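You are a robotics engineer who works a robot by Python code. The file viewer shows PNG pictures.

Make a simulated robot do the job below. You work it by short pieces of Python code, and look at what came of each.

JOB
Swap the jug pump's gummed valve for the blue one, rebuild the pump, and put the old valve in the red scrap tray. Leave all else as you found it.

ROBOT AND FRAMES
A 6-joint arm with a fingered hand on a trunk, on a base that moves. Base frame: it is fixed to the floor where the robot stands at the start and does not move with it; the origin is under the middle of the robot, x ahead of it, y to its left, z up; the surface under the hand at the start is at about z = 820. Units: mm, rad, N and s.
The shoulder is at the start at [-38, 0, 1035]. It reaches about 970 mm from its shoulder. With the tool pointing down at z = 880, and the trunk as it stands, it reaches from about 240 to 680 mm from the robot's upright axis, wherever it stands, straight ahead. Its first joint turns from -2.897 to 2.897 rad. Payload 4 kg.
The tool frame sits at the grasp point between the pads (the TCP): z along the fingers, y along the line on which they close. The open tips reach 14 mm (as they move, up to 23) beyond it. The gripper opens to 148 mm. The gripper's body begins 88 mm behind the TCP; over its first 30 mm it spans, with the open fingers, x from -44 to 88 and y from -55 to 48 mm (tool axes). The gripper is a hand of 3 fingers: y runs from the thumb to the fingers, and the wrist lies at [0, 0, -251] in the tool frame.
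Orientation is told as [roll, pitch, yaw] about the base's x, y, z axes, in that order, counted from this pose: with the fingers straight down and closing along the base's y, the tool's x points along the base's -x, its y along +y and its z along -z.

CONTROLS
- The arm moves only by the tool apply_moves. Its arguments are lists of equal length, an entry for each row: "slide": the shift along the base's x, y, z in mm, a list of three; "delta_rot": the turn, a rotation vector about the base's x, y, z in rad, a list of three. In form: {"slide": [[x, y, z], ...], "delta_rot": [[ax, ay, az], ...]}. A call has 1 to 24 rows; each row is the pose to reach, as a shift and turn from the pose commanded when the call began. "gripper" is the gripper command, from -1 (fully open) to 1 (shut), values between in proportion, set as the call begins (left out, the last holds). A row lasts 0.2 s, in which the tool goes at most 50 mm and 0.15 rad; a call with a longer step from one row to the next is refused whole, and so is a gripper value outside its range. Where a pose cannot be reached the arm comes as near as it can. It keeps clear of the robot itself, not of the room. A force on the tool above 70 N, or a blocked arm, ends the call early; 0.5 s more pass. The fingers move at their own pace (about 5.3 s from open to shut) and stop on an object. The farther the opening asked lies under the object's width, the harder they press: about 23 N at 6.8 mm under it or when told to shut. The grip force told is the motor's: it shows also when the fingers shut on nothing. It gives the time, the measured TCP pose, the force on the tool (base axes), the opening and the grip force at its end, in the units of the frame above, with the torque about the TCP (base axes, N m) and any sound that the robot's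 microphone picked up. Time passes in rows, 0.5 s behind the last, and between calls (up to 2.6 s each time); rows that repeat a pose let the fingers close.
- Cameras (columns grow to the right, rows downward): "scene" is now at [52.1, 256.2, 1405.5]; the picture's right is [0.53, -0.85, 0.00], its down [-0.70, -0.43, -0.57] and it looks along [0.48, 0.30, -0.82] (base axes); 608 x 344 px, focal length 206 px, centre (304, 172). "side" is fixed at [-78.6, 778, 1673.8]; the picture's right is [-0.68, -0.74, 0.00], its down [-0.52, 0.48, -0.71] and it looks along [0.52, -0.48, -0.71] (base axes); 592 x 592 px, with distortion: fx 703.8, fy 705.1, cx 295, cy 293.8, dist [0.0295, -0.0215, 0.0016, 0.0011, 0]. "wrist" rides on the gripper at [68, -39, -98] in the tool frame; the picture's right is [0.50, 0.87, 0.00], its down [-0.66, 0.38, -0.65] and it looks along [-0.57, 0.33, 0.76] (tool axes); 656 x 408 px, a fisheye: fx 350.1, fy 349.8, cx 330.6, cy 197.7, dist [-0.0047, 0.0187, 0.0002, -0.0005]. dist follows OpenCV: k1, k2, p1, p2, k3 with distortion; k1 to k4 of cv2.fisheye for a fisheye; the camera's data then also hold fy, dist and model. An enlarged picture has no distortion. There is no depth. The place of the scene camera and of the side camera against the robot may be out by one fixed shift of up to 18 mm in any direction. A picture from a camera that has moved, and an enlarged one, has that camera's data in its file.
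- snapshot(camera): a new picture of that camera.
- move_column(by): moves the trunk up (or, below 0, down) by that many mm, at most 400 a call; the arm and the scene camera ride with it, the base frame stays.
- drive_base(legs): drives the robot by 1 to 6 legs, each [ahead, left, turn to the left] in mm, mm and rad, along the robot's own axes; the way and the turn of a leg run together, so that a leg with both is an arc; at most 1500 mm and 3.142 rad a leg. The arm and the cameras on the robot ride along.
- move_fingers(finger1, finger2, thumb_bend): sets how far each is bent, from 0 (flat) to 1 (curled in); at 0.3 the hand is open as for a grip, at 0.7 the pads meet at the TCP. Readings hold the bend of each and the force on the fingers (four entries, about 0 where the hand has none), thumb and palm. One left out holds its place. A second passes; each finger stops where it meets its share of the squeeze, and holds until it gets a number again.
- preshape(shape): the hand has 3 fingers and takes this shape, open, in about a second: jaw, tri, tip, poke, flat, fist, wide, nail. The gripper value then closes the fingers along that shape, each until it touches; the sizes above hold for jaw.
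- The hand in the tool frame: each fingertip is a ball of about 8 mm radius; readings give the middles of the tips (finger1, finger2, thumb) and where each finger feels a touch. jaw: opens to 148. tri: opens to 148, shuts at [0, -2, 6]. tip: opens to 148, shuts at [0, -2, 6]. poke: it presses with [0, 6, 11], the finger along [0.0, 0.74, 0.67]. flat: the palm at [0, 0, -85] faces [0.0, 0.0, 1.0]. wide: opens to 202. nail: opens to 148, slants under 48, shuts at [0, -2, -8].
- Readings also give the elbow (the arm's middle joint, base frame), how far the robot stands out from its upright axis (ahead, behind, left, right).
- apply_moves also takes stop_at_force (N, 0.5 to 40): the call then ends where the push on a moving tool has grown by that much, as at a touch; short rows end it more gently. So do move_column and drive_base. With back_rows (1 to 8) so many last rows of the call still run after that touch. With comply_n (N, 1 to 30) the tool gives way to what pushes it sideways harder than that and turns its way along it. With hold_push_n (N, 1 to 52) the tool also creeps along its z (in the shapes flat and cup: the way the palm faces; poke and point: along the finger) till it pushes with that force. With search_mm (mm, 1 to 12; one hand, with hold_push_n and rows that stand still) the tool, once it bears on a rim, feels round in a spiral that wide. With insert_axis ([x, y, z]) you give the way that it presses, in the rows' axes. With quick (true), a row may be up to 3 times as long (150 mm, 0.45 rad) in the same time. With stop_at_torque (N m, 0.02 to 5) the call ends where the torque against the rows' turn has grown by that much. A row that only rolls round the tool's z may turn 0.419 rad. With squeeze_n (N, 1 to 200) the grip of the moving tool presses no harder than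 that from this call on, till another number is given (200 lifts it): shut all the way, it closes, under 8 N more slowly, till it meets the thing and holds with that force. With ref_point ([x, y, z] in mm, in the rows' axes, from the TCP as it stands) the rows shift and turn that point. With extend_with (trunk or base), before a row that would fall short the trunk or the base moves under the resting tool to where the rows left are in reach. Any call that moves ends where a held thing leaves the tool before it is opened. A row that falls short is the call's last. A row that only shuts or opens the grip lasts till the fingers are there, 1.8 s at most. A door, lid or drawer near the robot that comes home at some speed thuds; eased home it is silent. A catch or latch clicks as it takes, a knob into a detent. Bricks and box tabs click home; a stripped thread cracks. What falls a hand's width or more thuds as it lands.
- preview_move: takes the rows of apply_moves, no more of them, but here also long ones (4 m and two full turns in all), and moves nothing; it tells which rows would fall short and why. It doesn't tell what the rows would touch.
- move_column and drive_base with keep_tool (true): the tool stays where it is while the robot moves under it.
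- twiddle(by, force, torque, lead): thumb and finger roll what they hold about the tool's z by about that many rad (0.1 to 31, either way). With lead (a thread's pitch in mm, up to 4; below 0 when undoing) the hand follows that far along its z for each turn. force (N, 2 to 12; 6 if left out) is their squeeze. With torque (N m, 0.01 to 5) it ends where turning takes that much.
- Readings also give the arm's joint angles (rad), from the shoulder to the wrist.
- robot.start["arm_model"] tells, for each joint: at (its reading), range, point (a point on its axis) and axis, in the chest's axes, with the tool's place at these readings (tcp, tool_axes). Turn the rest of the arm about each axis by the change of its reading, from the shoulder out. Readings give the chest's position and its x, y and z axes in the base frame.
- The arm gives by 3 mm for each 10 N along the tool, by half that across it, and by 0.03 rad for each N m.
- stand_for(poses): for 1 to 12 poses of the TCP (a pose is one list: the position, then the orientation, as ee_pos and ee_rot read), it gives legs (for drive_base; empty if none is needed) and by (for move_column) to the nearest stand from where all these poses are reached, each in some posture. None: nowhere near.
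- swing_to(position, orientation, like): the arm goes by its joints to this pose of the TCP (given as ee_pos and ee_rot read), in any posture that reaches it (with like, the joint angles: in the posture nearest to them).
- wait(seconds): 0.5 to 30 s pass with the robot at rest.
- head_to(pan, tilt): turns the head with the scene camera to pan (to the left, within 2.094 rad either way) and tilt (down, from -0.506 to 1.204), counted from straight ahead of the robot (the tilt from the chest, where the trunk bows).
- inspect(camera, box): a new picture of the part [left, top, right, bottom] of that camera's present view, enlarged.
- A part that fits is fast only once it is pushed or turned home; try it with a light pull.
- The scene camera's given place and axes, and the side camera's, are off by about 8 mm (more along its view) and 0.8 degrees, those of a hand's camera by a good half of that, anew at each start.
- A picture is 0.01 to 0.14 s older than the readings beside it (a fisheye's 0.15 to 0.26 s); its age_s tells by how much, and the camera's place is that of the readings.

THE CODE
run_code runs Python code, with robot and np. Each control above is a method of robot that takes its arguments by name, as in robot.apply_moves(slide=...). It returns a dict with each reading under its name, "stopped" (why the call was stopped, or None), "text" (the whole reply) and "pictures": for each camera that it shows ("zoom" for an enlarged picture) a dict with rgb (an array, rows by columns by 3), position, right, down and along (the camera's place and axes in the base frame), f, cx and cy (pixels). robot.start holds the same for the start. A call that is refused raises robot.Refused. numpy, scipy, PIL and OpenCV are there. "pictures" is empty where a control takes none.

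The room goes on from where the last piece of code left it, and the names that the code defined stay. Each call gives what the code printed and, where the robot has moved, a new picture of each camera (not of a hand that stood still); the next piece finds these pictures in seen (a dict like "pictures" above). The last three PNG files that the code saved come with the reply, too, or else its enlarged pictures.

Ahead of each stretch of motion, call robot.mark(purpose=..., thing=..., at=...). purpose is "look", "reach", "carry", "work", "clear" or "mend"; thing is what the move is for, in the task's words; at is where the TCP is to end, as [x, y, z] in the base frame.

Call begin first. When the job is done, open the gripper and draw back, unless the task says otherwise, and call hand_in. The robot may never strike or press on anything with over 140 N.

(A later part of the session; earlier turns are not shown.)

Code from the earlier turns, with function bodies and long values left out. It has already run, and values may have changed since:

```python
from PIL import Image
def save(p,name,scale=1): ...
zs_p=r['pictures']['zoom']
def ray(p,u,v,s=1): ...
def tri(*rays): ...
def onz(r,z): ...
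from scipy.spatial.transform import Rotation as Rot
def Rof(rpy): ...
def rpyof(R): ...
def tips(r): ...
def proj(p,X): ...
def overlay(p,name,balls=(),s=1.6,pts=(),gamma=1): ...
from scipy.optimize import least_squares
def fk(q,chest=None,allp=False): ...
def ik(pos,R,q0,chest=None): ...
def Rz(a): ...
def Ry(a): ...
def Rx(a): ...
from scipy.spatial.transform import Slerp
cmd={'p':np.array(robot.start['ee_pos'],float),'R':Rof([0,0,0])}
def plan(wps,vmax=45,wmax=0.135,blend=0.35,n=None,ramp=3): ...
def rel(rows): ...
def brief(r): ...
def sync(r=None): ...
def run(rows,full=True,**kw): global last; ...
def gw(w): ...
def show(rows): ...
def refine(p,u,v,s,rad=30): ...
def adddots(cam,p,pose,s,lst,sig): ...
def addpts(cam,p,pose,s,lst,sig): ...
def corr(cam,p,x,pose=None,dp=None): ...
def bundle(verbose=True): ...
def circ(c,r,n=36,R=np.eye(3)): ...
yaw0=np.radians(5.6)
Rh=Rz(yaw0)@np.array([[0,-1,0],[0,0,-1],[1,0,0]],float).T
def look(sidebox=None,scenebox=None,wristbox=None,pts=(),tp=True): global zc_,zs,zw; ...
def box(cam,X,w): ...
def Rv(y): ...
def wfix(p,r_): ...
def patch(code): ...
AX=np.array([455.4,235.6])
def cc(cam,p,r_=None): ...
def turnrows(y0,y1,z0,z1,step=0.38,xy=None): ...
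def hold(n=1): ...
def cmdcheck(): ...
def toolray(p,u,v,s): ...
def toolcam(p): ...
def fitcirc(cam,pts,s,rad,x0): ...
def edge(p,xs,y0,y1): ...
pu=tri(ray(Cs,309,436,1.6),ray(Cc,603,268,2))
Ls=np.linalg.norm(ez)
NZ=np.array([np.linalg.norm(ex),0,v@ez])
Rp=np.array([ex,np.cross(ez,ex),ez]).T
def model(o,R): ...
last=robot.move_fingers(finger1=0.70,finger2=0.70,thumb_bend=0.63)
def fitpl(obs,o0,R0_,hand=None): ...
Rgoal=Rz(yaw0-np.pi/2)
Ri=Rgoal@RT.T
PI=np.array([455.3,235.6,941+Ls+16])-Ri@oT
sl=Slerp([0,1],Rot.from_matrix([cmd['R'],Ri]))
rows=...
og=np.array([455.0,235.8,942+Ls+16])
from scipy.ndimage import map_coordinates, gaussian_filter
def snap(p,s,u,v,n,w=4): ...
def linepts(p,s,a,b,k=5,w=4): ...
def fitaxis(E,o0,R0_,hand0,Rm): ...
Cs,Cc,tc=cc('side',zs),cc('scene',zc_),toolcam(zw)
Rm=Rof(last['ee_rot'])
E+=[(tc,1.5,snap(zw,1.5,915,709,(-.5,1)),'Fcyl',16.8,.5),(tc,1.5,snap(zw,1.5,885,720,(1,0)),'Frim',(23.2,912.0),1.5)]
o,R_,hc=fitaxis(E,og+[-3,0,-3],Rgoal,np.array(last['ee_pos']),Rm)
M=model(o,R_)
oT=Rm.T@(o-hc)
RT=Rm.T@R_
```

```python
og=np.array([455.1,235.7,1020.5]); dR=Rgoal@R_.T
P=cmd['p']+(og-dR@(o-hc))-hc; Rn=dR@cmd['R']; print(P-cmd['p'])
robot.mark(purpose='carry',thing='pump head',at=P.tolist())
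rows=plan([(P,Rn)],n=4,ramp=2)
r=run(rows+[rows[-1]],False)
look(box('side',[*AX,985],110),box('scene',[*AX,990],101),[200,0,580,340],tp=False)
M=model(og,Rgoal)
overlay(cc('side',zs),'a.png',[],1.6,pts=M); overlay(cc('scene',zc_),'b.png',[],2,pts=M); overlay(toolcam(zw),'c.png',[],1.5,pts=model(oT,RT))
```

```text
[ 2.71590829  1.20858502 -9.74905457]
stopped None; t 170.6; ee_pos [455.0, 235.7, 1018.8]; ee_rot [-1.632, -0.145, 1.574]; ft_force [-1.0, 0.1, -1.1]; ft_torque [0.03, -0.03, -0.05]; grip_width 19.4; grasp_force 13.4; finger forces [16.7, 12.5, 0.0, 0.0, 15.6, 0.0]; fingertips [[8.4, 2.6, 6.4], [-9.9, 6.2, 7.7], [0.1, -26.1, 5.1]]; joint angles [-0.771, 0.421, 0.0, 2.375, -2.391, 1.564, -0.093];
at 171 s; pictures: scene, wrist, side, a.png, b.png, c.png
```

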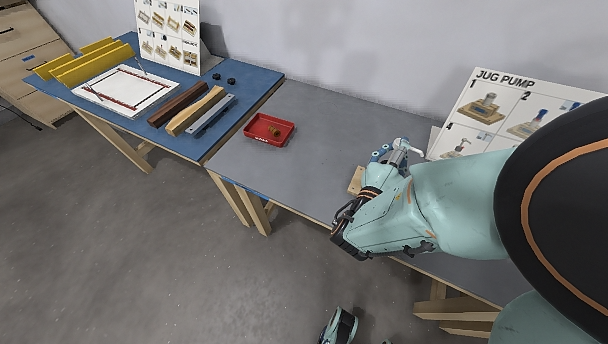

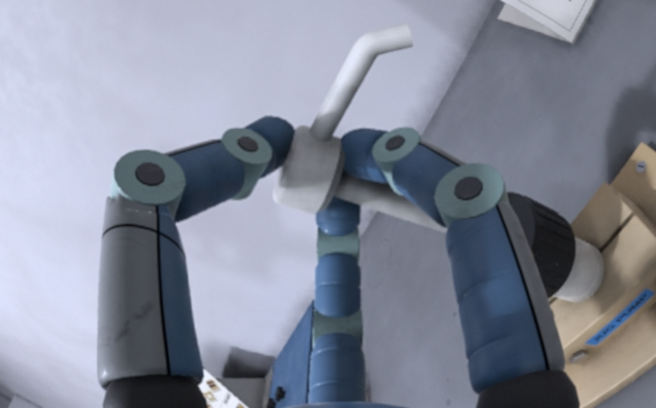

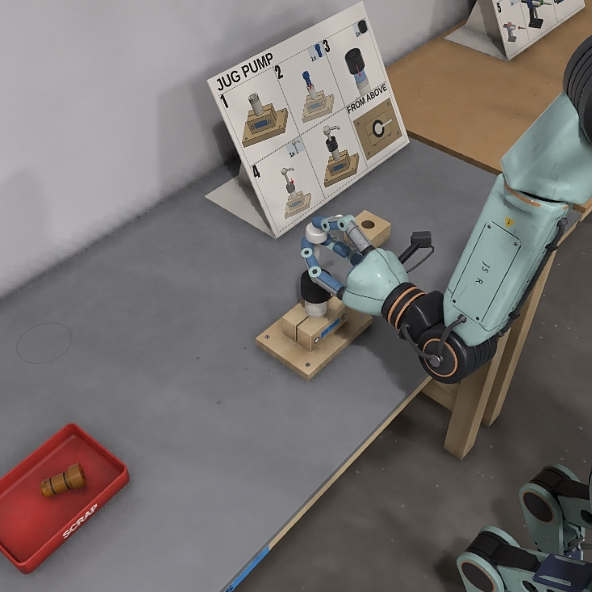

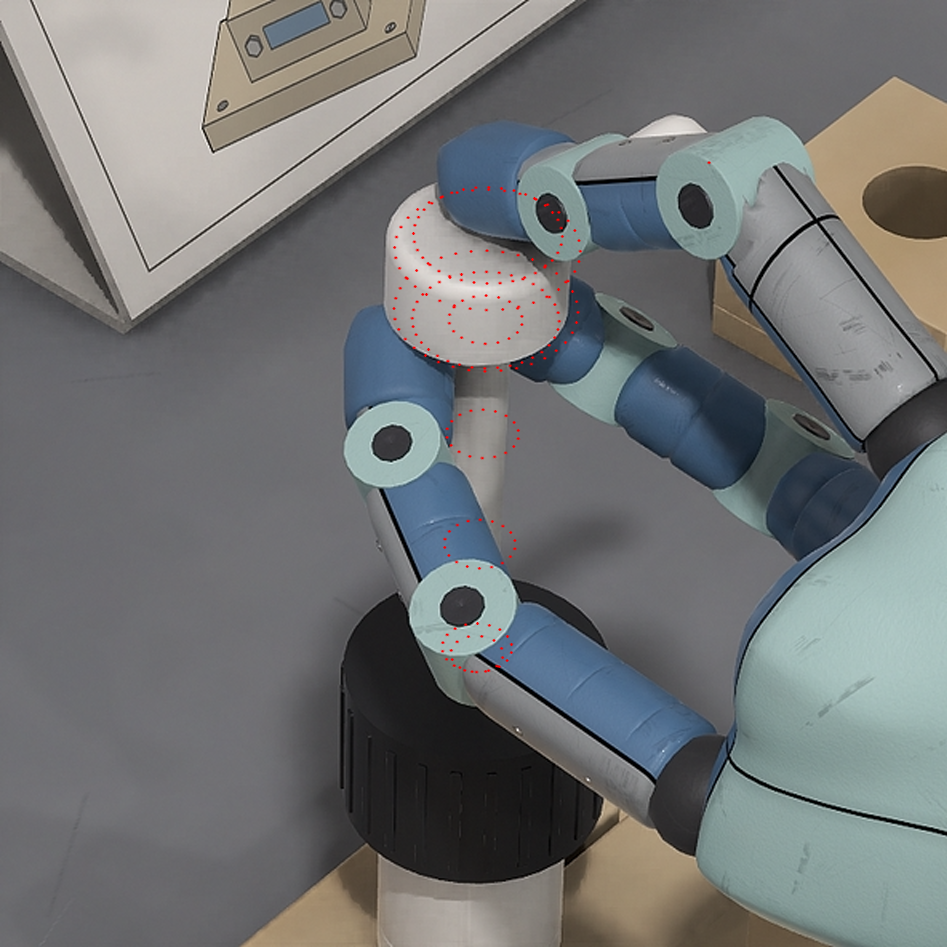

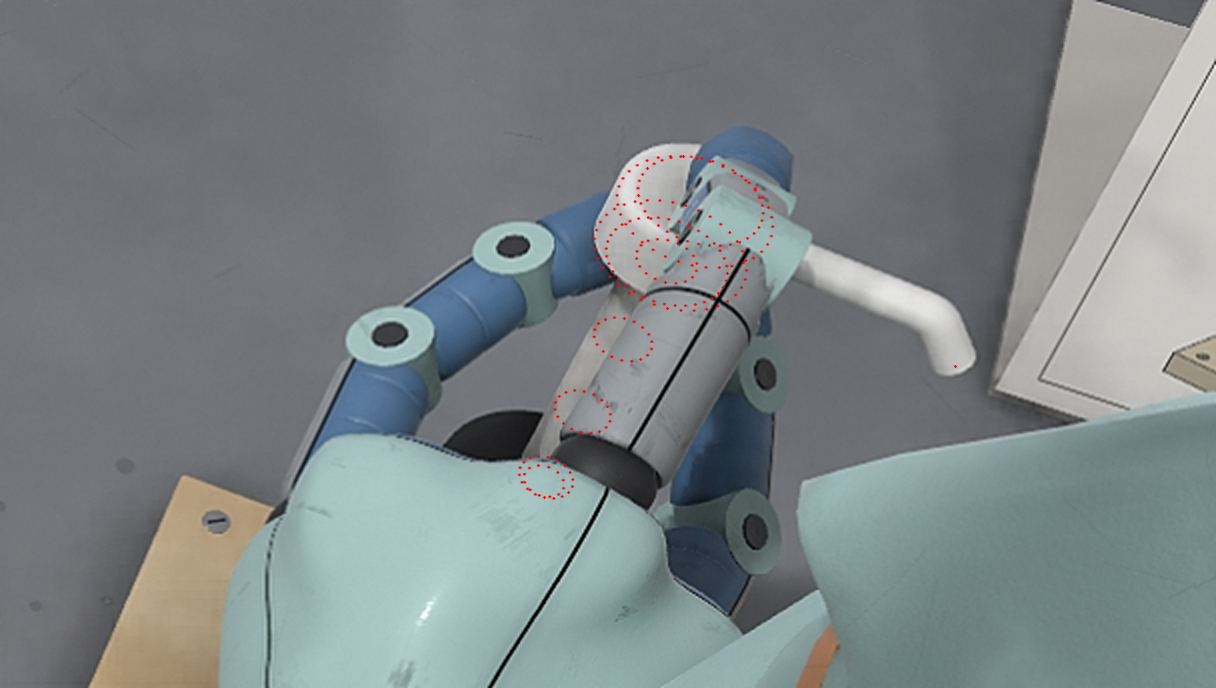

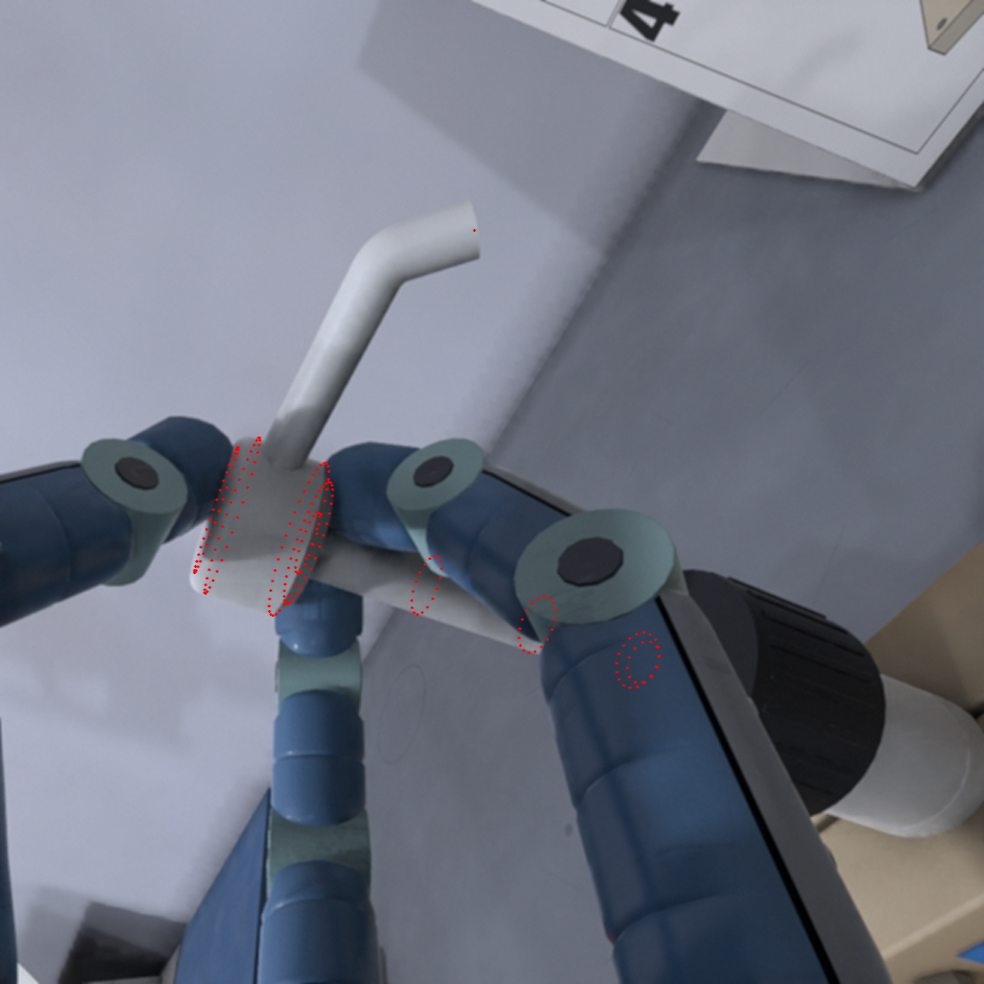

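```python
Cs,Cc,tc=cc('side',zs),cc('scene',zc_),toolcam(zw); Rm=Rof(last['ee_rot'])
E=[(Cs,1.6,q,'cyl',6.05,.1) for q in linepts(zs,1.6,(509,385),(503,530))]
E+=[(Cs,1.6,snap(zs,1.6,385,275,(1,0)),'cyl',15.1,.15),(Cs,1.6,snap(zs,1.6,569,290,(1,0)),'cyl',15.1,.15)]
E+=[(Cs,1.6,snap(zs,1.6,u,v,n),'rim',(15.1,2.3),.3) for u,v,n in ((478,366,(0,1)),(412,346,(-.6,1)),(543,347,(.6,1)))]
E+=[(Cc,2,q,'cyl',6.05,.1) for q in linepts(zc_,2,(610,292),(527,446))]
E+=[(Cc,2,snap(zc_,2,607,198,(1,.45)),'cyl',15.1,.15),(Cc,2,(955,362),'pt',NZ,.6)]
E+=[(tc,1.5,q,'cyl',6.05,.15) for q in linepts(zw,1.5,(325,583),(530,653))]
E+=[(tc,1.5,(475,230),'pt',NZ,.5),(tc,1.5,snap(zw,1.5,232,602,(-.33,1)),'cyl',15.1,.2)]
E+=[(tc,1.5,snap(zw,1.5,925,690,(-.4,1)),'Fcyl',16.5,.5),(tc,1.5,snap(zw,1.5,885,705,(1,0)),'Frim',(23.2,912.0),1.5)]
o,R_,hc=fitaxis(E,og,Rgoal,np.array(last['ee_pos']),Rm); tipp=o-R_[:,2]*Ls
print('origin',o,'tip',tipp,'axis',R_[:,2],'spout az',np.degrees(np.arctan2(R_[1,0],R_[0,0])),'hand',hc)
dxy=np.array([455.15,235.7])-tipp[:2]; print(dxy)
if np.linalg.norm(dxy)<3:
    p=cmd['p'].copy(); XYp=p[:2]+0.65*dxy; Rn=cmd['R']; zoff=p[2]-o[2]
    robot.mark(purpose='work',thing='pump head',at=[*XYp,969+zoff])
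    dz=[1,2.5,4.5,6.5,8.5,11,15,19.5,24,28.5,33,37,41,44,47,49,51,53]
    r=run([(np.array([*XYp,p[2]-d]),Rn) for d in dz],stop_at_force=5)
    look(box('side',[*AX,965],110),box('scene',[*AX,970],101),[200,0,580,340],tp=False)
    M=model([455.1,235.7,969],Rgoal)
    overlay(cc('side',zs),'a.png',[],1.6,pts=M); overlay(cc('scene',zc_),'b.png',[],2,pts=M); overlay(toolcam(zw),'c.png',[],1.5,pts=model(oT,RT))
```

```text
[-0.8  1.9  0.9 -1.5 -0.5 -1.1 -0.2  0.  -0.  -0.   0.7  0.4  0.1 -6.2 -0.1  0.3 -0.2 -0.  -0.2  0.2 -0.6  0.3  0.2  0.4 -0.2  0.1 -0.7 -2.6 -0.9
 -0.3 -0.1 -0.2  0. ]
origin [ 456.89562796  236.3812568  1021.09008416] tip [458.90811215 236.58589979 945.25633159] axis [-0.02652867 -0.00269761  0.99964441] spout az -85.83948507258276 hand [ 454.88160464  235.22419872 1018.8482464 ]
[-3.75811215 -0.88589979]
at 171 s; pictures: none, as the robot has not moved
```

```python
print('rigid axis',Rm@RT[:,2])
def lineedge(p,s,a,b,w=6):
    g=gaussian_filter(np.asarray(p['rgb']).astype(float),(0.6,0.6,0)); a,b=np.array(a,float),np.array(b,float); d=(b-a)/np.linalg.norm(b-a); n=np.array([d[1],-d[0]])
    t=np.linspace(0,1,60)[:,None]; best=None
    for da in np.arange(-w,w+.01,.25):
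        for db in np.arange(-w,w+.01,.25):
            L=(a+da*n)*(1-t)+(b+db*n)*t; v=[]
            for sg in (1,-1):
                q=(L+sg*1.2*n+.5)/s-.5; v.append(np.stack([map_coordinates(g[...,k],[q[:,1],q[:,0]],order=1) for k in range(3)],1))
            sc=np.sqrt(np.linalg.norm(v[0]-v[1],axis=1)).mean()
            if best is None or sc>best[0]: best=(sc,a+da*n,b+db*n)
    print(best); return [tuple(best[1]),tuple(best[2])]
im=Image.fromarray(np.asarray(zs['rgb']).astype(np.uint8)).crop((230,200,370,370)).resize((840,1020),Image.LANCZOS)
a=np.clip((np.asarray(im).astype(float)-70)*2.2,0,255).astype(np.uint8); Image.fromarray(a).save('a.png')
E2=[(Cs,1.6,q,'cyl',6.0,.07) for q in lineedge(zs,1.6,(509,385),(503,540))]+E[5:10]+[(Cc,2,q,'cyl',6.0,.07) for q in lineedge(zc_,2,(610,292),(527,446))]+E[15:]
o,R_,hc=fitaxis(E2,og,Rgoal,np.array(last['ee_pos']),Rm); tipp=o-R_[:,2]*Ls
print('origin',o,'tip',tipp,'axis',R_[:,2],'spout az',np.degrees(np.arctan2(R_[1,0],R_[0,0])),'hand',hc)
```

```text
rigid axis [-0.00298565 -0.00040005  0.99999546]
(np.float64(3.162892090926331), array([508.50037419, 384.98065965]), array([500.00224514, 539.88395788]))
(np.float64(5.915943924323459), array([609.33978438, 291.64416951]), array([526.11971251, 445.52555934]))
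[ 0.4 -0.2 -0.6 -0.7  0.1  0.  -0.2  0.7 -0.3 -0.2 -0.3 -0.1 -0.3  0.7 -0.4  0.4  0.  -0.1 -0.2  0.1 -0.7 -1.9 -1.4 -0.3 -0.2 -0.2  0.1]
origin [ 456.680467    236.45269797 1021.21536951] tip [458.30576283 236.65885073 945.3723348 ] axis [-0.02142473 -0.00271752  0.99976677] spout az -85.7538655075814 hand [ 454.52588615  235.30330361 1018.99362492]
at 171 s; pictures: a.png
```

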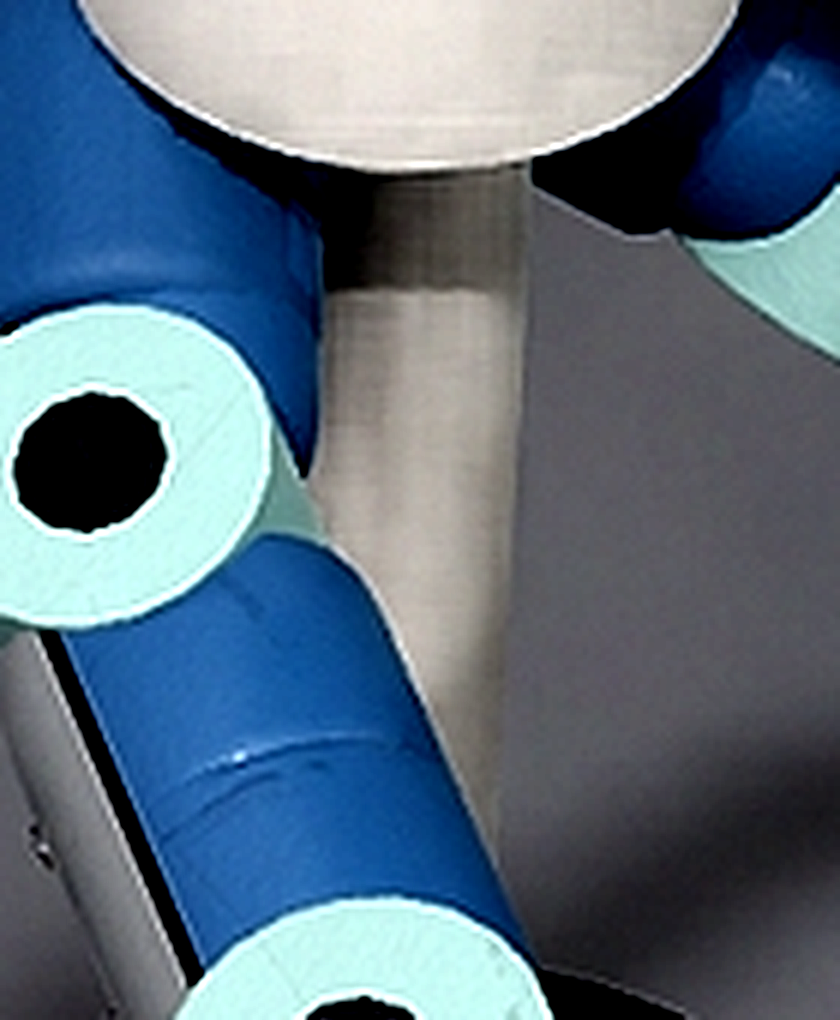

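```python
p=cmd['p'].copy(); XYp=p[:2]+[-1.0,-0.5]; Rn=Rz(0.012)@Ry(0.014)@cmd['R']; zoff=p[2]-o[2]
robot.mark(purpose='work',thing='pump head',at=[*XYp,969+zoff])
dz=[0.7,2,4,6,8.5,11,15,19.5,24,28.5,33,37,41,44,47,49,51,53]
r=run([(np.array([*XYp,p[2]-d]),Rn) for d in dz],stop_at_force=4)
look(box('side',[*AX,965],110),box('scene',[*AX,970],101),[200,0,580,340],tp=False)
M=model([455.1,235.7,969],Rgoal)
overlay(cc('side',zs),'a.png',[],1.6,pts=M); overlay(cc('scene',zc_),'b.png',[],2,pts=M); overlay(toolcam(zw),'c.png',[],1.5,pts=model(oT,RT))
```

```text
t: 175.1
ee_pos: [453.4, 234.5, 968.1]
ee_rot: [-1.618, -0.148, 1.577]
ft_force: [-3.0, -1.6, -0.7]
ft_torque: [-0.04, 0.02, -0.01]
grip_width: 19.7
grasp_force: 13.8
shape: jaw
bend: [0.69, 0.68, 0.59]
finger forces: [16.6, 11.4, 0.1, 0.0, 16.3, 0.0]
fingertips: [[9.3, 2.1, 5.7], [-9.7, 5.3, 6.9], [0.1, -26.1, 5.1]]
touch: [[6.4, -0.2, 4.5], [-8.4, 3.4, 4.9], [1.5, -20.5, 5.0]]
joint angles: [-0.75, 0.565, 0.0, 2.356, -2.414, 1.641, 0.0]
elbow: [183.2, 159.3, 1296.0]
joints allow a turn about the tool's z of: [2.967, -2.967]
trunk travel left (down, up): [-186.0, 131.0]
robot x, y, heading: [-0.1, -0.4, 0.001]
stands out: [473.0, 311.0, 387.0, 260.0]
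chest position: [-67.5, 0.7, 1041.8]
chest axes: [[0.983, 0.0001, -0.1834], [0.0, 1.0, 0.0002], [0.1834, -0.0002, 0.983]]
head pan, tilt: [0.553, 0.965]
heard: snap
stopped in row 18: the force on the tool changed by as much as was asked; the commanded pose now lies on the row's line, as far along as the tool got
at 175 s; pictures: scene, wrist, side, a.png, b.png, c.png
```

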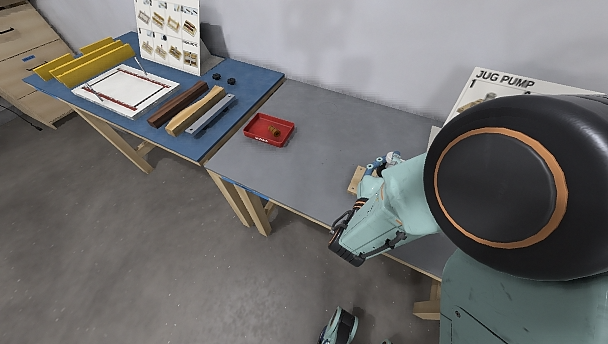

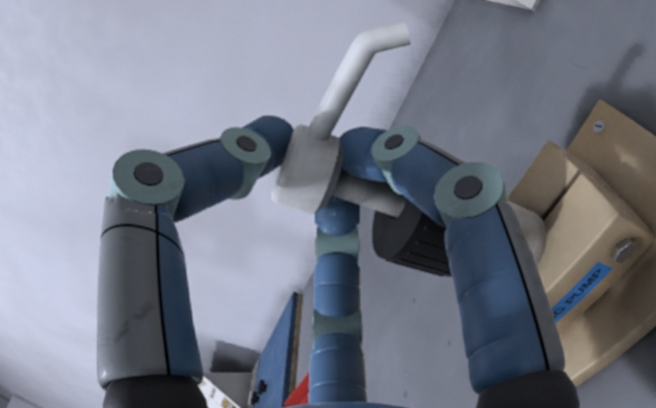

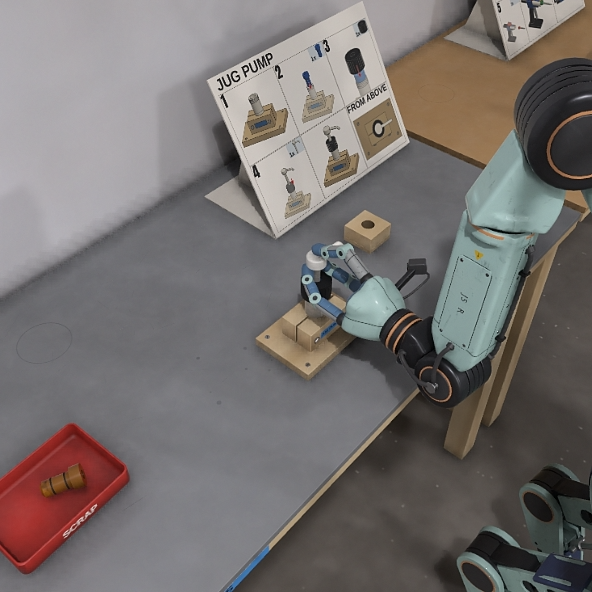

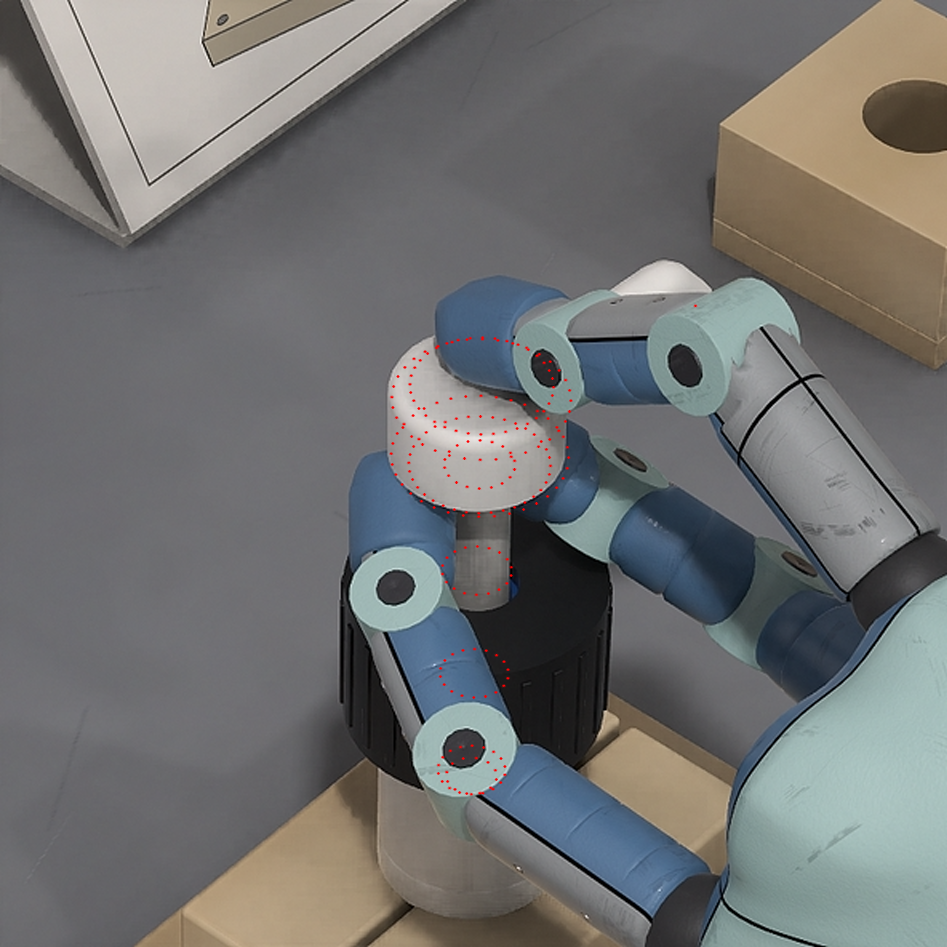

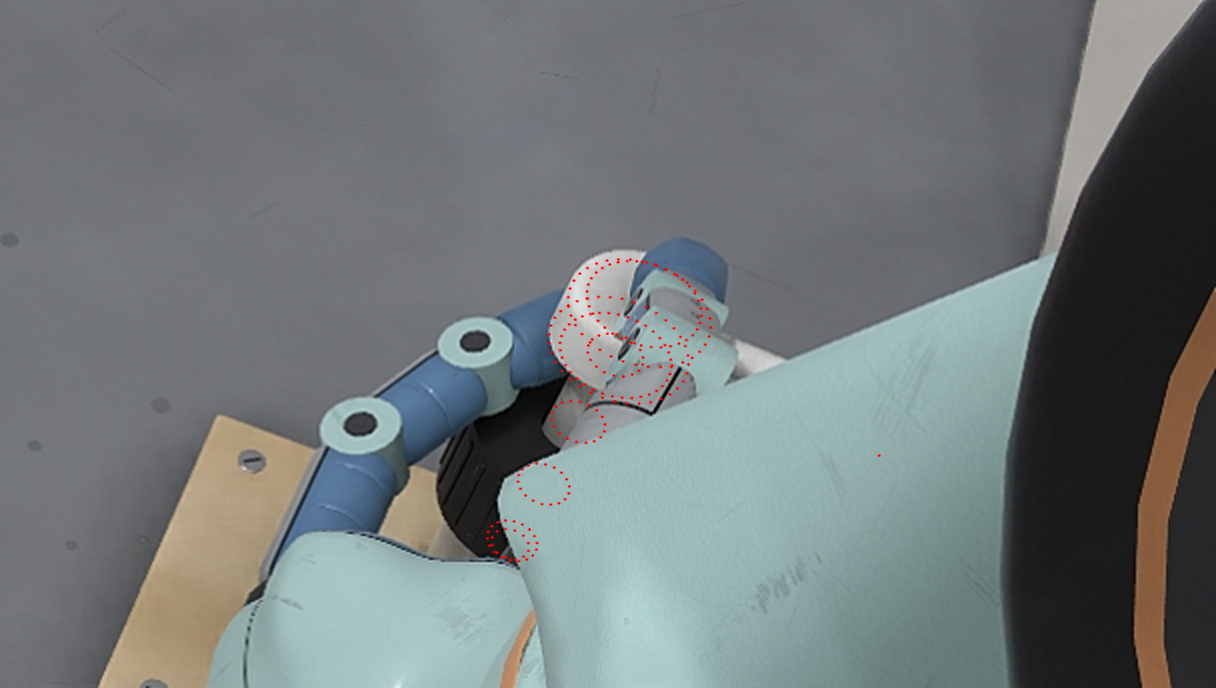

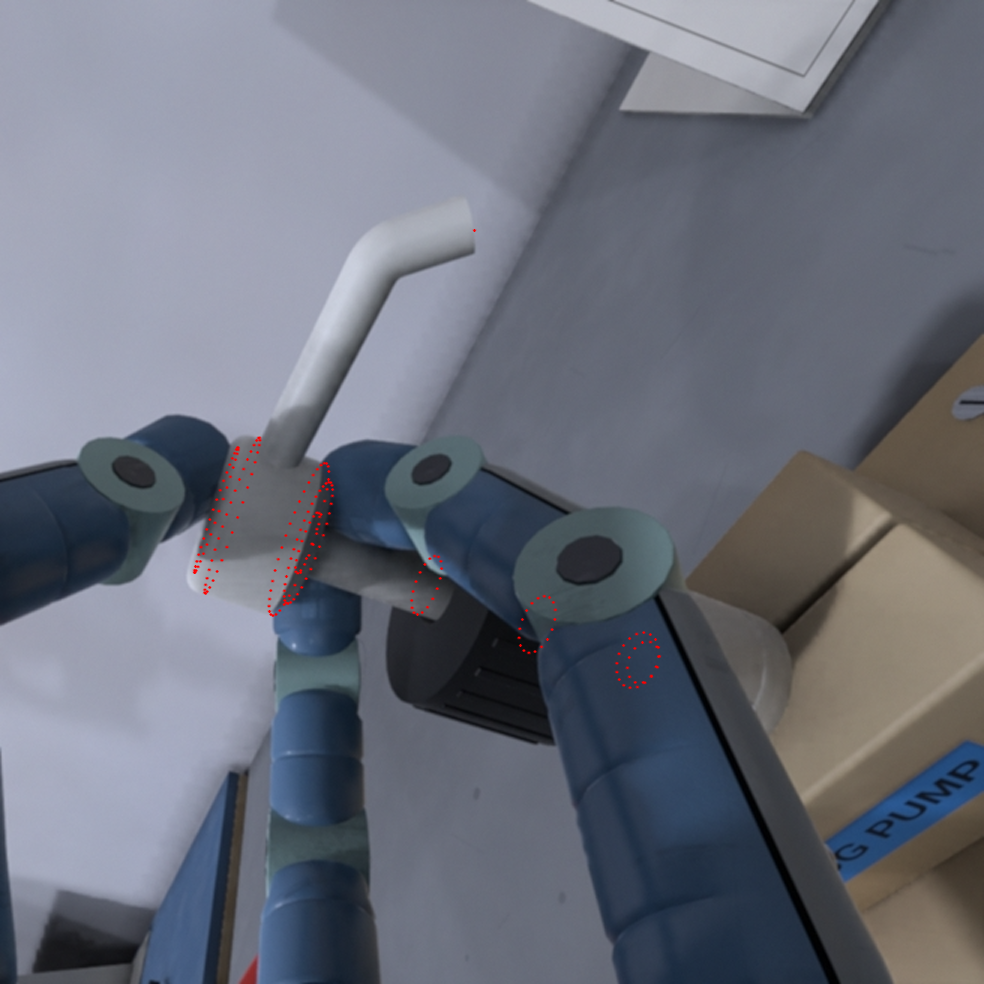

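```python
cmd['R']=Rn; cmd['R']=Rof(last['ee_rot']); c=cmdcheck(); print(c); cmd['p']=c.copy(); p=c.copy(); Rq=cmd['R']
def headedge():
    zn=robot.inspect(camera='side',box=[272,232,371,331])['pictures']['zoom']; return edge(zn,range(262,285),205,240)
print('edge start',edge(zs_p,range(262,285),215,240),'now',headedge())
robot.mark(purpose='work',thing='pump head',at=p.tolist())
r=run([(p+[-0.5,-0.3,d],Rq) for d in (-1.2,-2.4,-3,-3)],stop_at_force=14); print('edge',headedge())
if r['stopped']: cmd['R']=Rq; cmd['p']=cmdcheck()
r=run([(p+[-0.5,-0.3,d],Rq) for d in (-1,0.4,1.1,1.1,1.1)]); print('edge',headedge())
```

```text
[454.7 235.5 968.2]
edge start 229.21470135956648 now 228.8210169405598
t: 176.0
ee_pos: [453.6, 234.1, 966.5]
ee_rot: [-1.623, -0.149, 1.58]
ft_force: [-2.2, -1.7, 5.0]
ft_torque: [-0.04, -0.02, -0.02]
grip_width: 20.3
grasp_force: 13.6
shape: jaw
bend: [0.7, 0.68, 0.59]
finger forces: [15.4, 10.3, 0.1, 0.1, 18.3, 0.0]
fingertips: [[8.8, 0.7, 6.0], [-9.7, 5.3, 6.9], [0.0, -26.9, 5.1]]
touch: [[5.3, -0.9, 4.9], [-7.8, 1.6, 4.8], [1.3, -22.8, 5.2]]
joint angles: [-0.749, 0.572, 0.0, 2.356, -2.416, 1.649, 0.005]
elbow: [186.9, 160.0, 1291.7]
joints allow a turn about the tool's z of: [2.967, -2.967]
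trunk travel left (down, up): [-186.0, 131.0]
robot x, y, heading: [-0.1, -0.4, 0.001]
stands out: [473.0, 312.0, 387.0, 260.0]
chest position: [-67.7, 0.6, 1041.8]
chest axes: [[0.9831, 0.0, -0.1833], [0.0, 1.0, 0.0003], [0.1833, -0.0003, 0.9831]]
head pan, tilt: [0.553, 0.965]
edge 229.16533333651296
t: 177.1
ee_pos: [452.2, 233.5, 968.3]
ee_rot: [-1.616, -0.146, 1.58]
ft_force: [-3.1, -0.4, -3.8]
mean force: [-3.03, -1.18, -3.53]
ft_torque: [-0.04, 0.05, 0.03]
grip_width: 20.3
grasp_force: 13.7
shape: jaw
bend: [0.69, 0.67, 0.59]
finger forces: [17.9, 11.9, 0.1, 0.0, 14.8, 0.1]
fingertips: [[9.0, 2.4, 5.9], [-10.1, 7.0, 7.9], [0.0, -25.7, 4.7]]
touch: [[6.6, -0.2, 4.8], [-8.3, 3.0, 5.2], [0.5, -22.0, 5.2]]
joint angles: [-0.749, 0.562, 0.0, 2.361, -2.417, 1.639, -0.002]
elbow: [182.8, 157.8, 1296.7]
joints allow a turn about the tool's z of: [2.967, -2.967]
trunk travel left (down, up): [-186.0, 131.0]
robot x, y, heading: [-0.1, -0.4, 0.001]
stands out: [473.0, 311.0, 388.0, 260.0]
chest position: [-67.4, 0.9, 1041.8]
chest axes: [[0.983, 0.0, -0.1836], [0.0, 1.0, 0.0], [0.1836, 0.0, 0.983]]
head pan, tilt: [0.553, 0.965]
edge 229.1268312908397
at 177 s; pictures: scene, wrist, side, 247_zoom.png, 249_zoom.png, 251_zoom.png
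```

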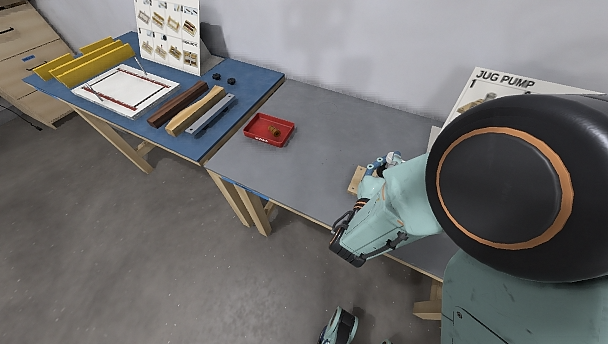

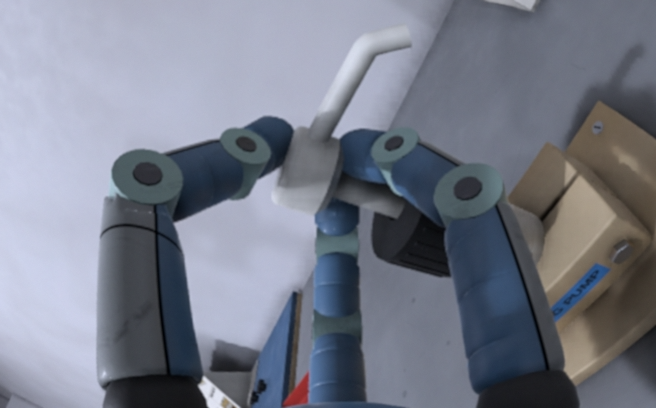

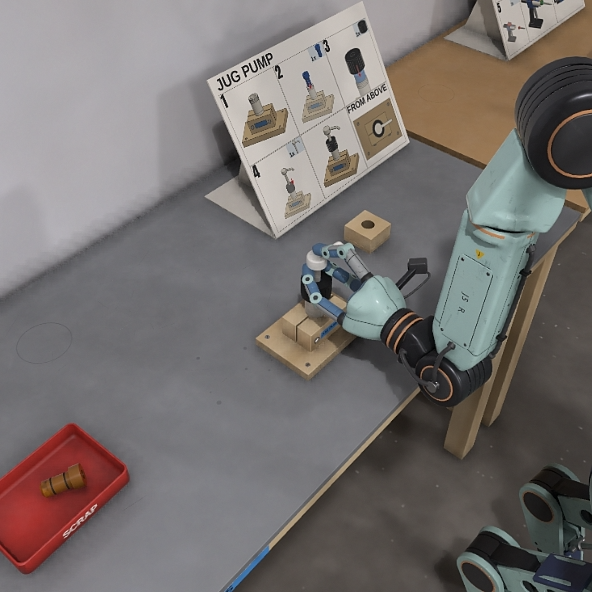

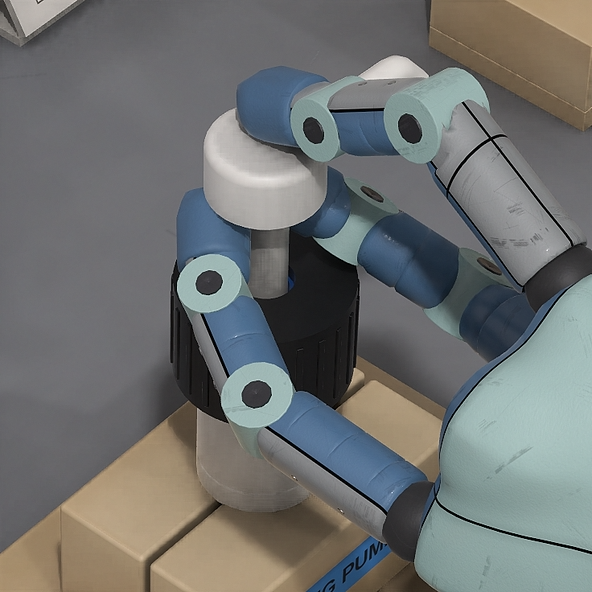

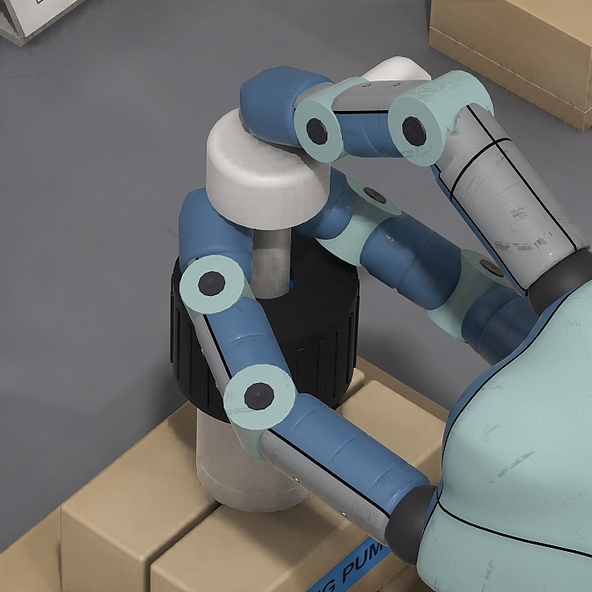

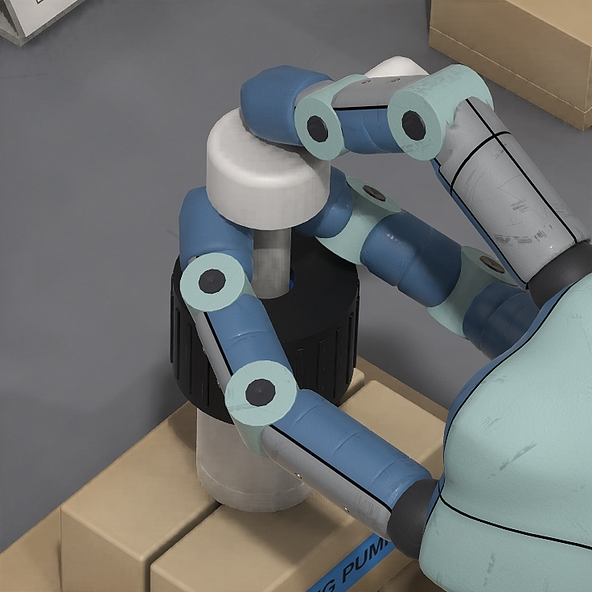

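```python
Rlv=Rz(-yaw0)@Rh; sl=Slerp([0,1],Rot.from_matrix([cmd['R'],Rlv])); q=p+[-0.8,-0.3,0]
END=np.array([380,215,1095.]); Rend=Ry(0.5)@Rlv
rows1=[(q+[0,0,d],sl(u).as_matrix()) for d,u in ((0,0),(0,0),(0,0.2),(0.5,0.6),(1,1),(1.5,1))]+[(q+[-d,0,2],Rlv) for d in (6,18,32,42)]
keep=dict(cmd); cmd['p'],cmd['R']=rows1[-1]
rows2=plan([(q+[-58,-3,25],Ry(0.1)@Rlv),(END,Rend)],vmax=16,wmax=0.07); cmd.update(keep)
pv=robot.preview_move(**rel(rows1+rows2))['text']; print(len(rows2),pv)
robot.mark(purpose='clear',thing='pump head',at=END.tolist())
if 'every row is in reach' in pv:
    r=run(rows1,gripper=gw(54))
    r=run(rows2,gripper=-1)
    look([272,232,371,331],[335,143,461,214],None,tp=False)
else: show(rows2)
```

```text
11 every row is in reach
fingertips at the last pose, as now bent (base frame): [[384.0, 206.0, 1090.0], [384.0, 225.0, 1086.0], [397.0, 215.0, 1116.0]]
t: 179.6
ee_pos: [410.3, 234.0, 971.6]
ee_rot: [-1.572, -0.009, 1.576]
ft_force: [-0.4, 0.0, -0.5]
ft_torque: [0.0, 0.0, 0.0]
grip_width: 54.4
grasp_force: 0.1
shape: jaw
bend: [0.55, 0.55, 0.56]
finger forces: [0.0, 0.0, 0.0, 0.1, 0.1, 0.1]
fingertips: [[30.1, 17.3, 6.0], [-30.3, 18.7, 6.8], [0.2, -35.4, 5.1]]
joint angles: [-0.845, 0.511, 0.0, 2.463, -2.318, 1.642, -0.119]
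elbow: [162.7, 163.3, 1312.3]
joints allow a turn about the tool's z of: [3.142, -2.793]
trunk travel left (down, up): [-186.0, 131.0]
robot x, y, heading: [-0.1, -0.4, 0.001]
stands out: [428.0, 311.0, 388.0, 260.0]
chest position: [-67.2, 0.9, 1041.8]
chest axes: [[0.983, 0.0, -0.1838], [0.0, 1.0, 0.0], [0.1838, 0.0, 0.983]]
head pan, tilt: [0.553, 0.965]
t: 182.2
ee_pos: [378.1, 215.3, 1094.6]
ee_rot: [-1.069, -0.007, 1.575]
ft_force: [-0.3, -0.4, 1.1]
ft_torque: [0.01, -0.01, 0.0]
grip_width: 147.6
grasp_force: 0.1
shape: jaw
bend: [0.3, 0.3, 0.3]
finger forces: [0.0, 0.0, 0.1, 0.0, 0.1, 0.1]
fingertips: [[70.5, 40.2, 6.0], [-70.1, 41.4, 6.4], [0.6, -82.3, 5.7]]
joint angles: [-0.927, -0.215, 0.0, 2.375, -1.656, 0.86, -1.049]
elbow: [7.1, -32.2, 1407.7]
joints allow a turn about the tool's z of: [4.014, -1.92]
trunk travel left (down, up): [-186.0, 131.0]
robot x, y, heading: [-0.1, -0.4, 0.001]
stands out: [433.0, 311.0, 387.0, 260.0]
chest position: [-67.3, 0.8, 1041.8]
chest axes: [[0.983, 0.0, -0.1837], [0.0, 1.0, 0.0001], [0.1837, -0.0001, 0.983]]
head pan, tilt: [0.553, 0.965]
at 182 s; pictures: scene, wrist, side, a.png, b.png
```

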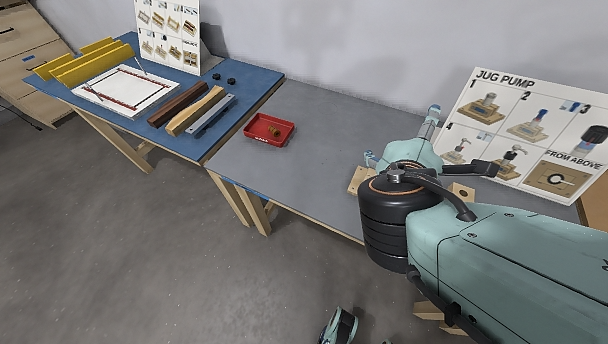

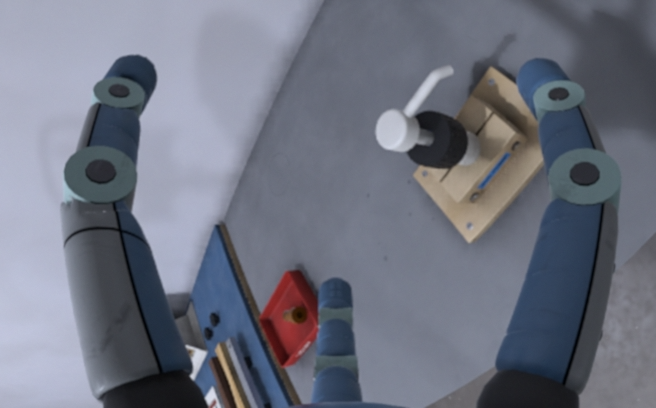

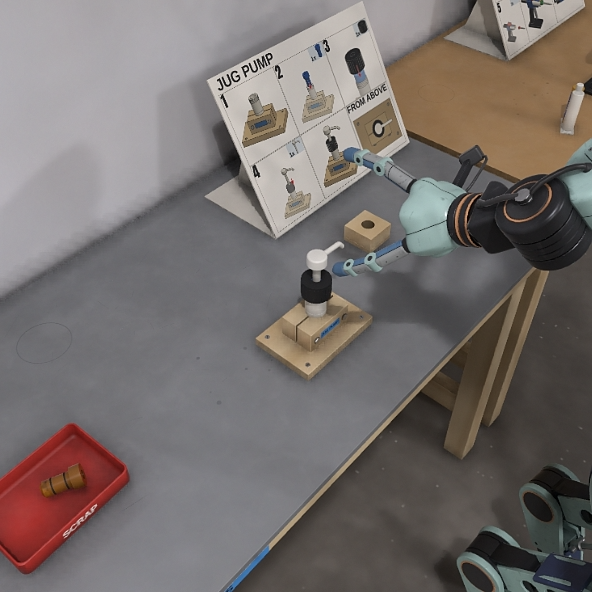

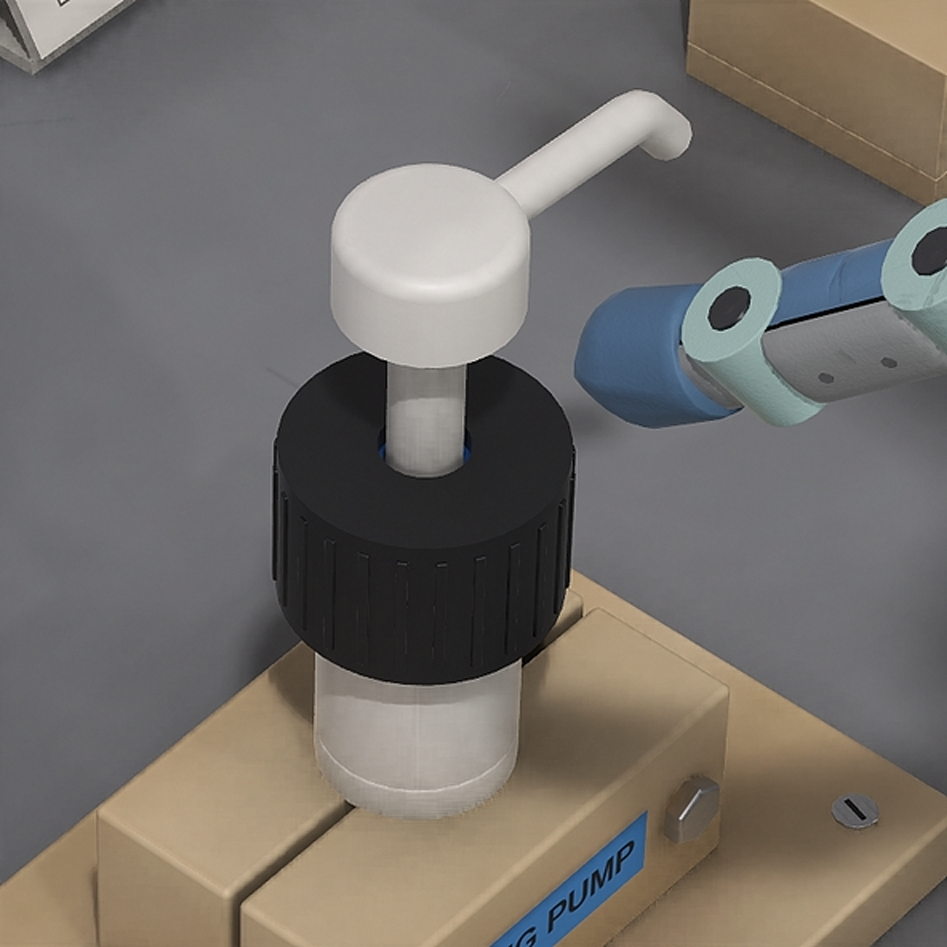

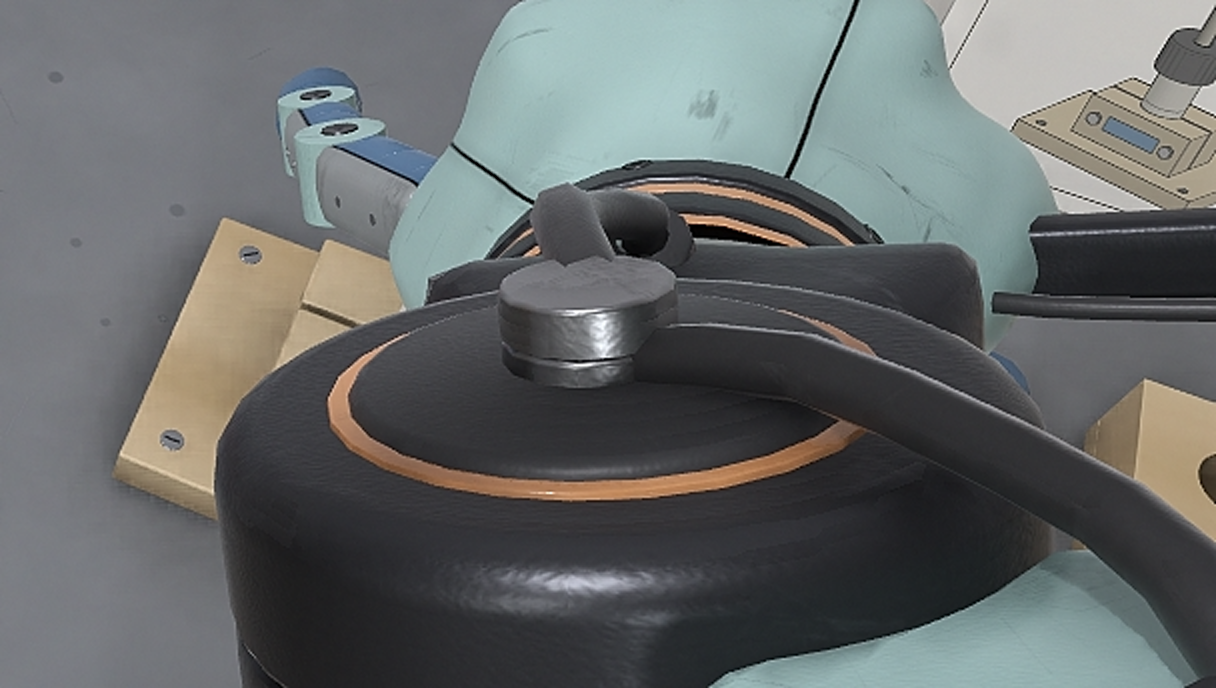

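Request:
hand_in()

```text
Handed in.
```

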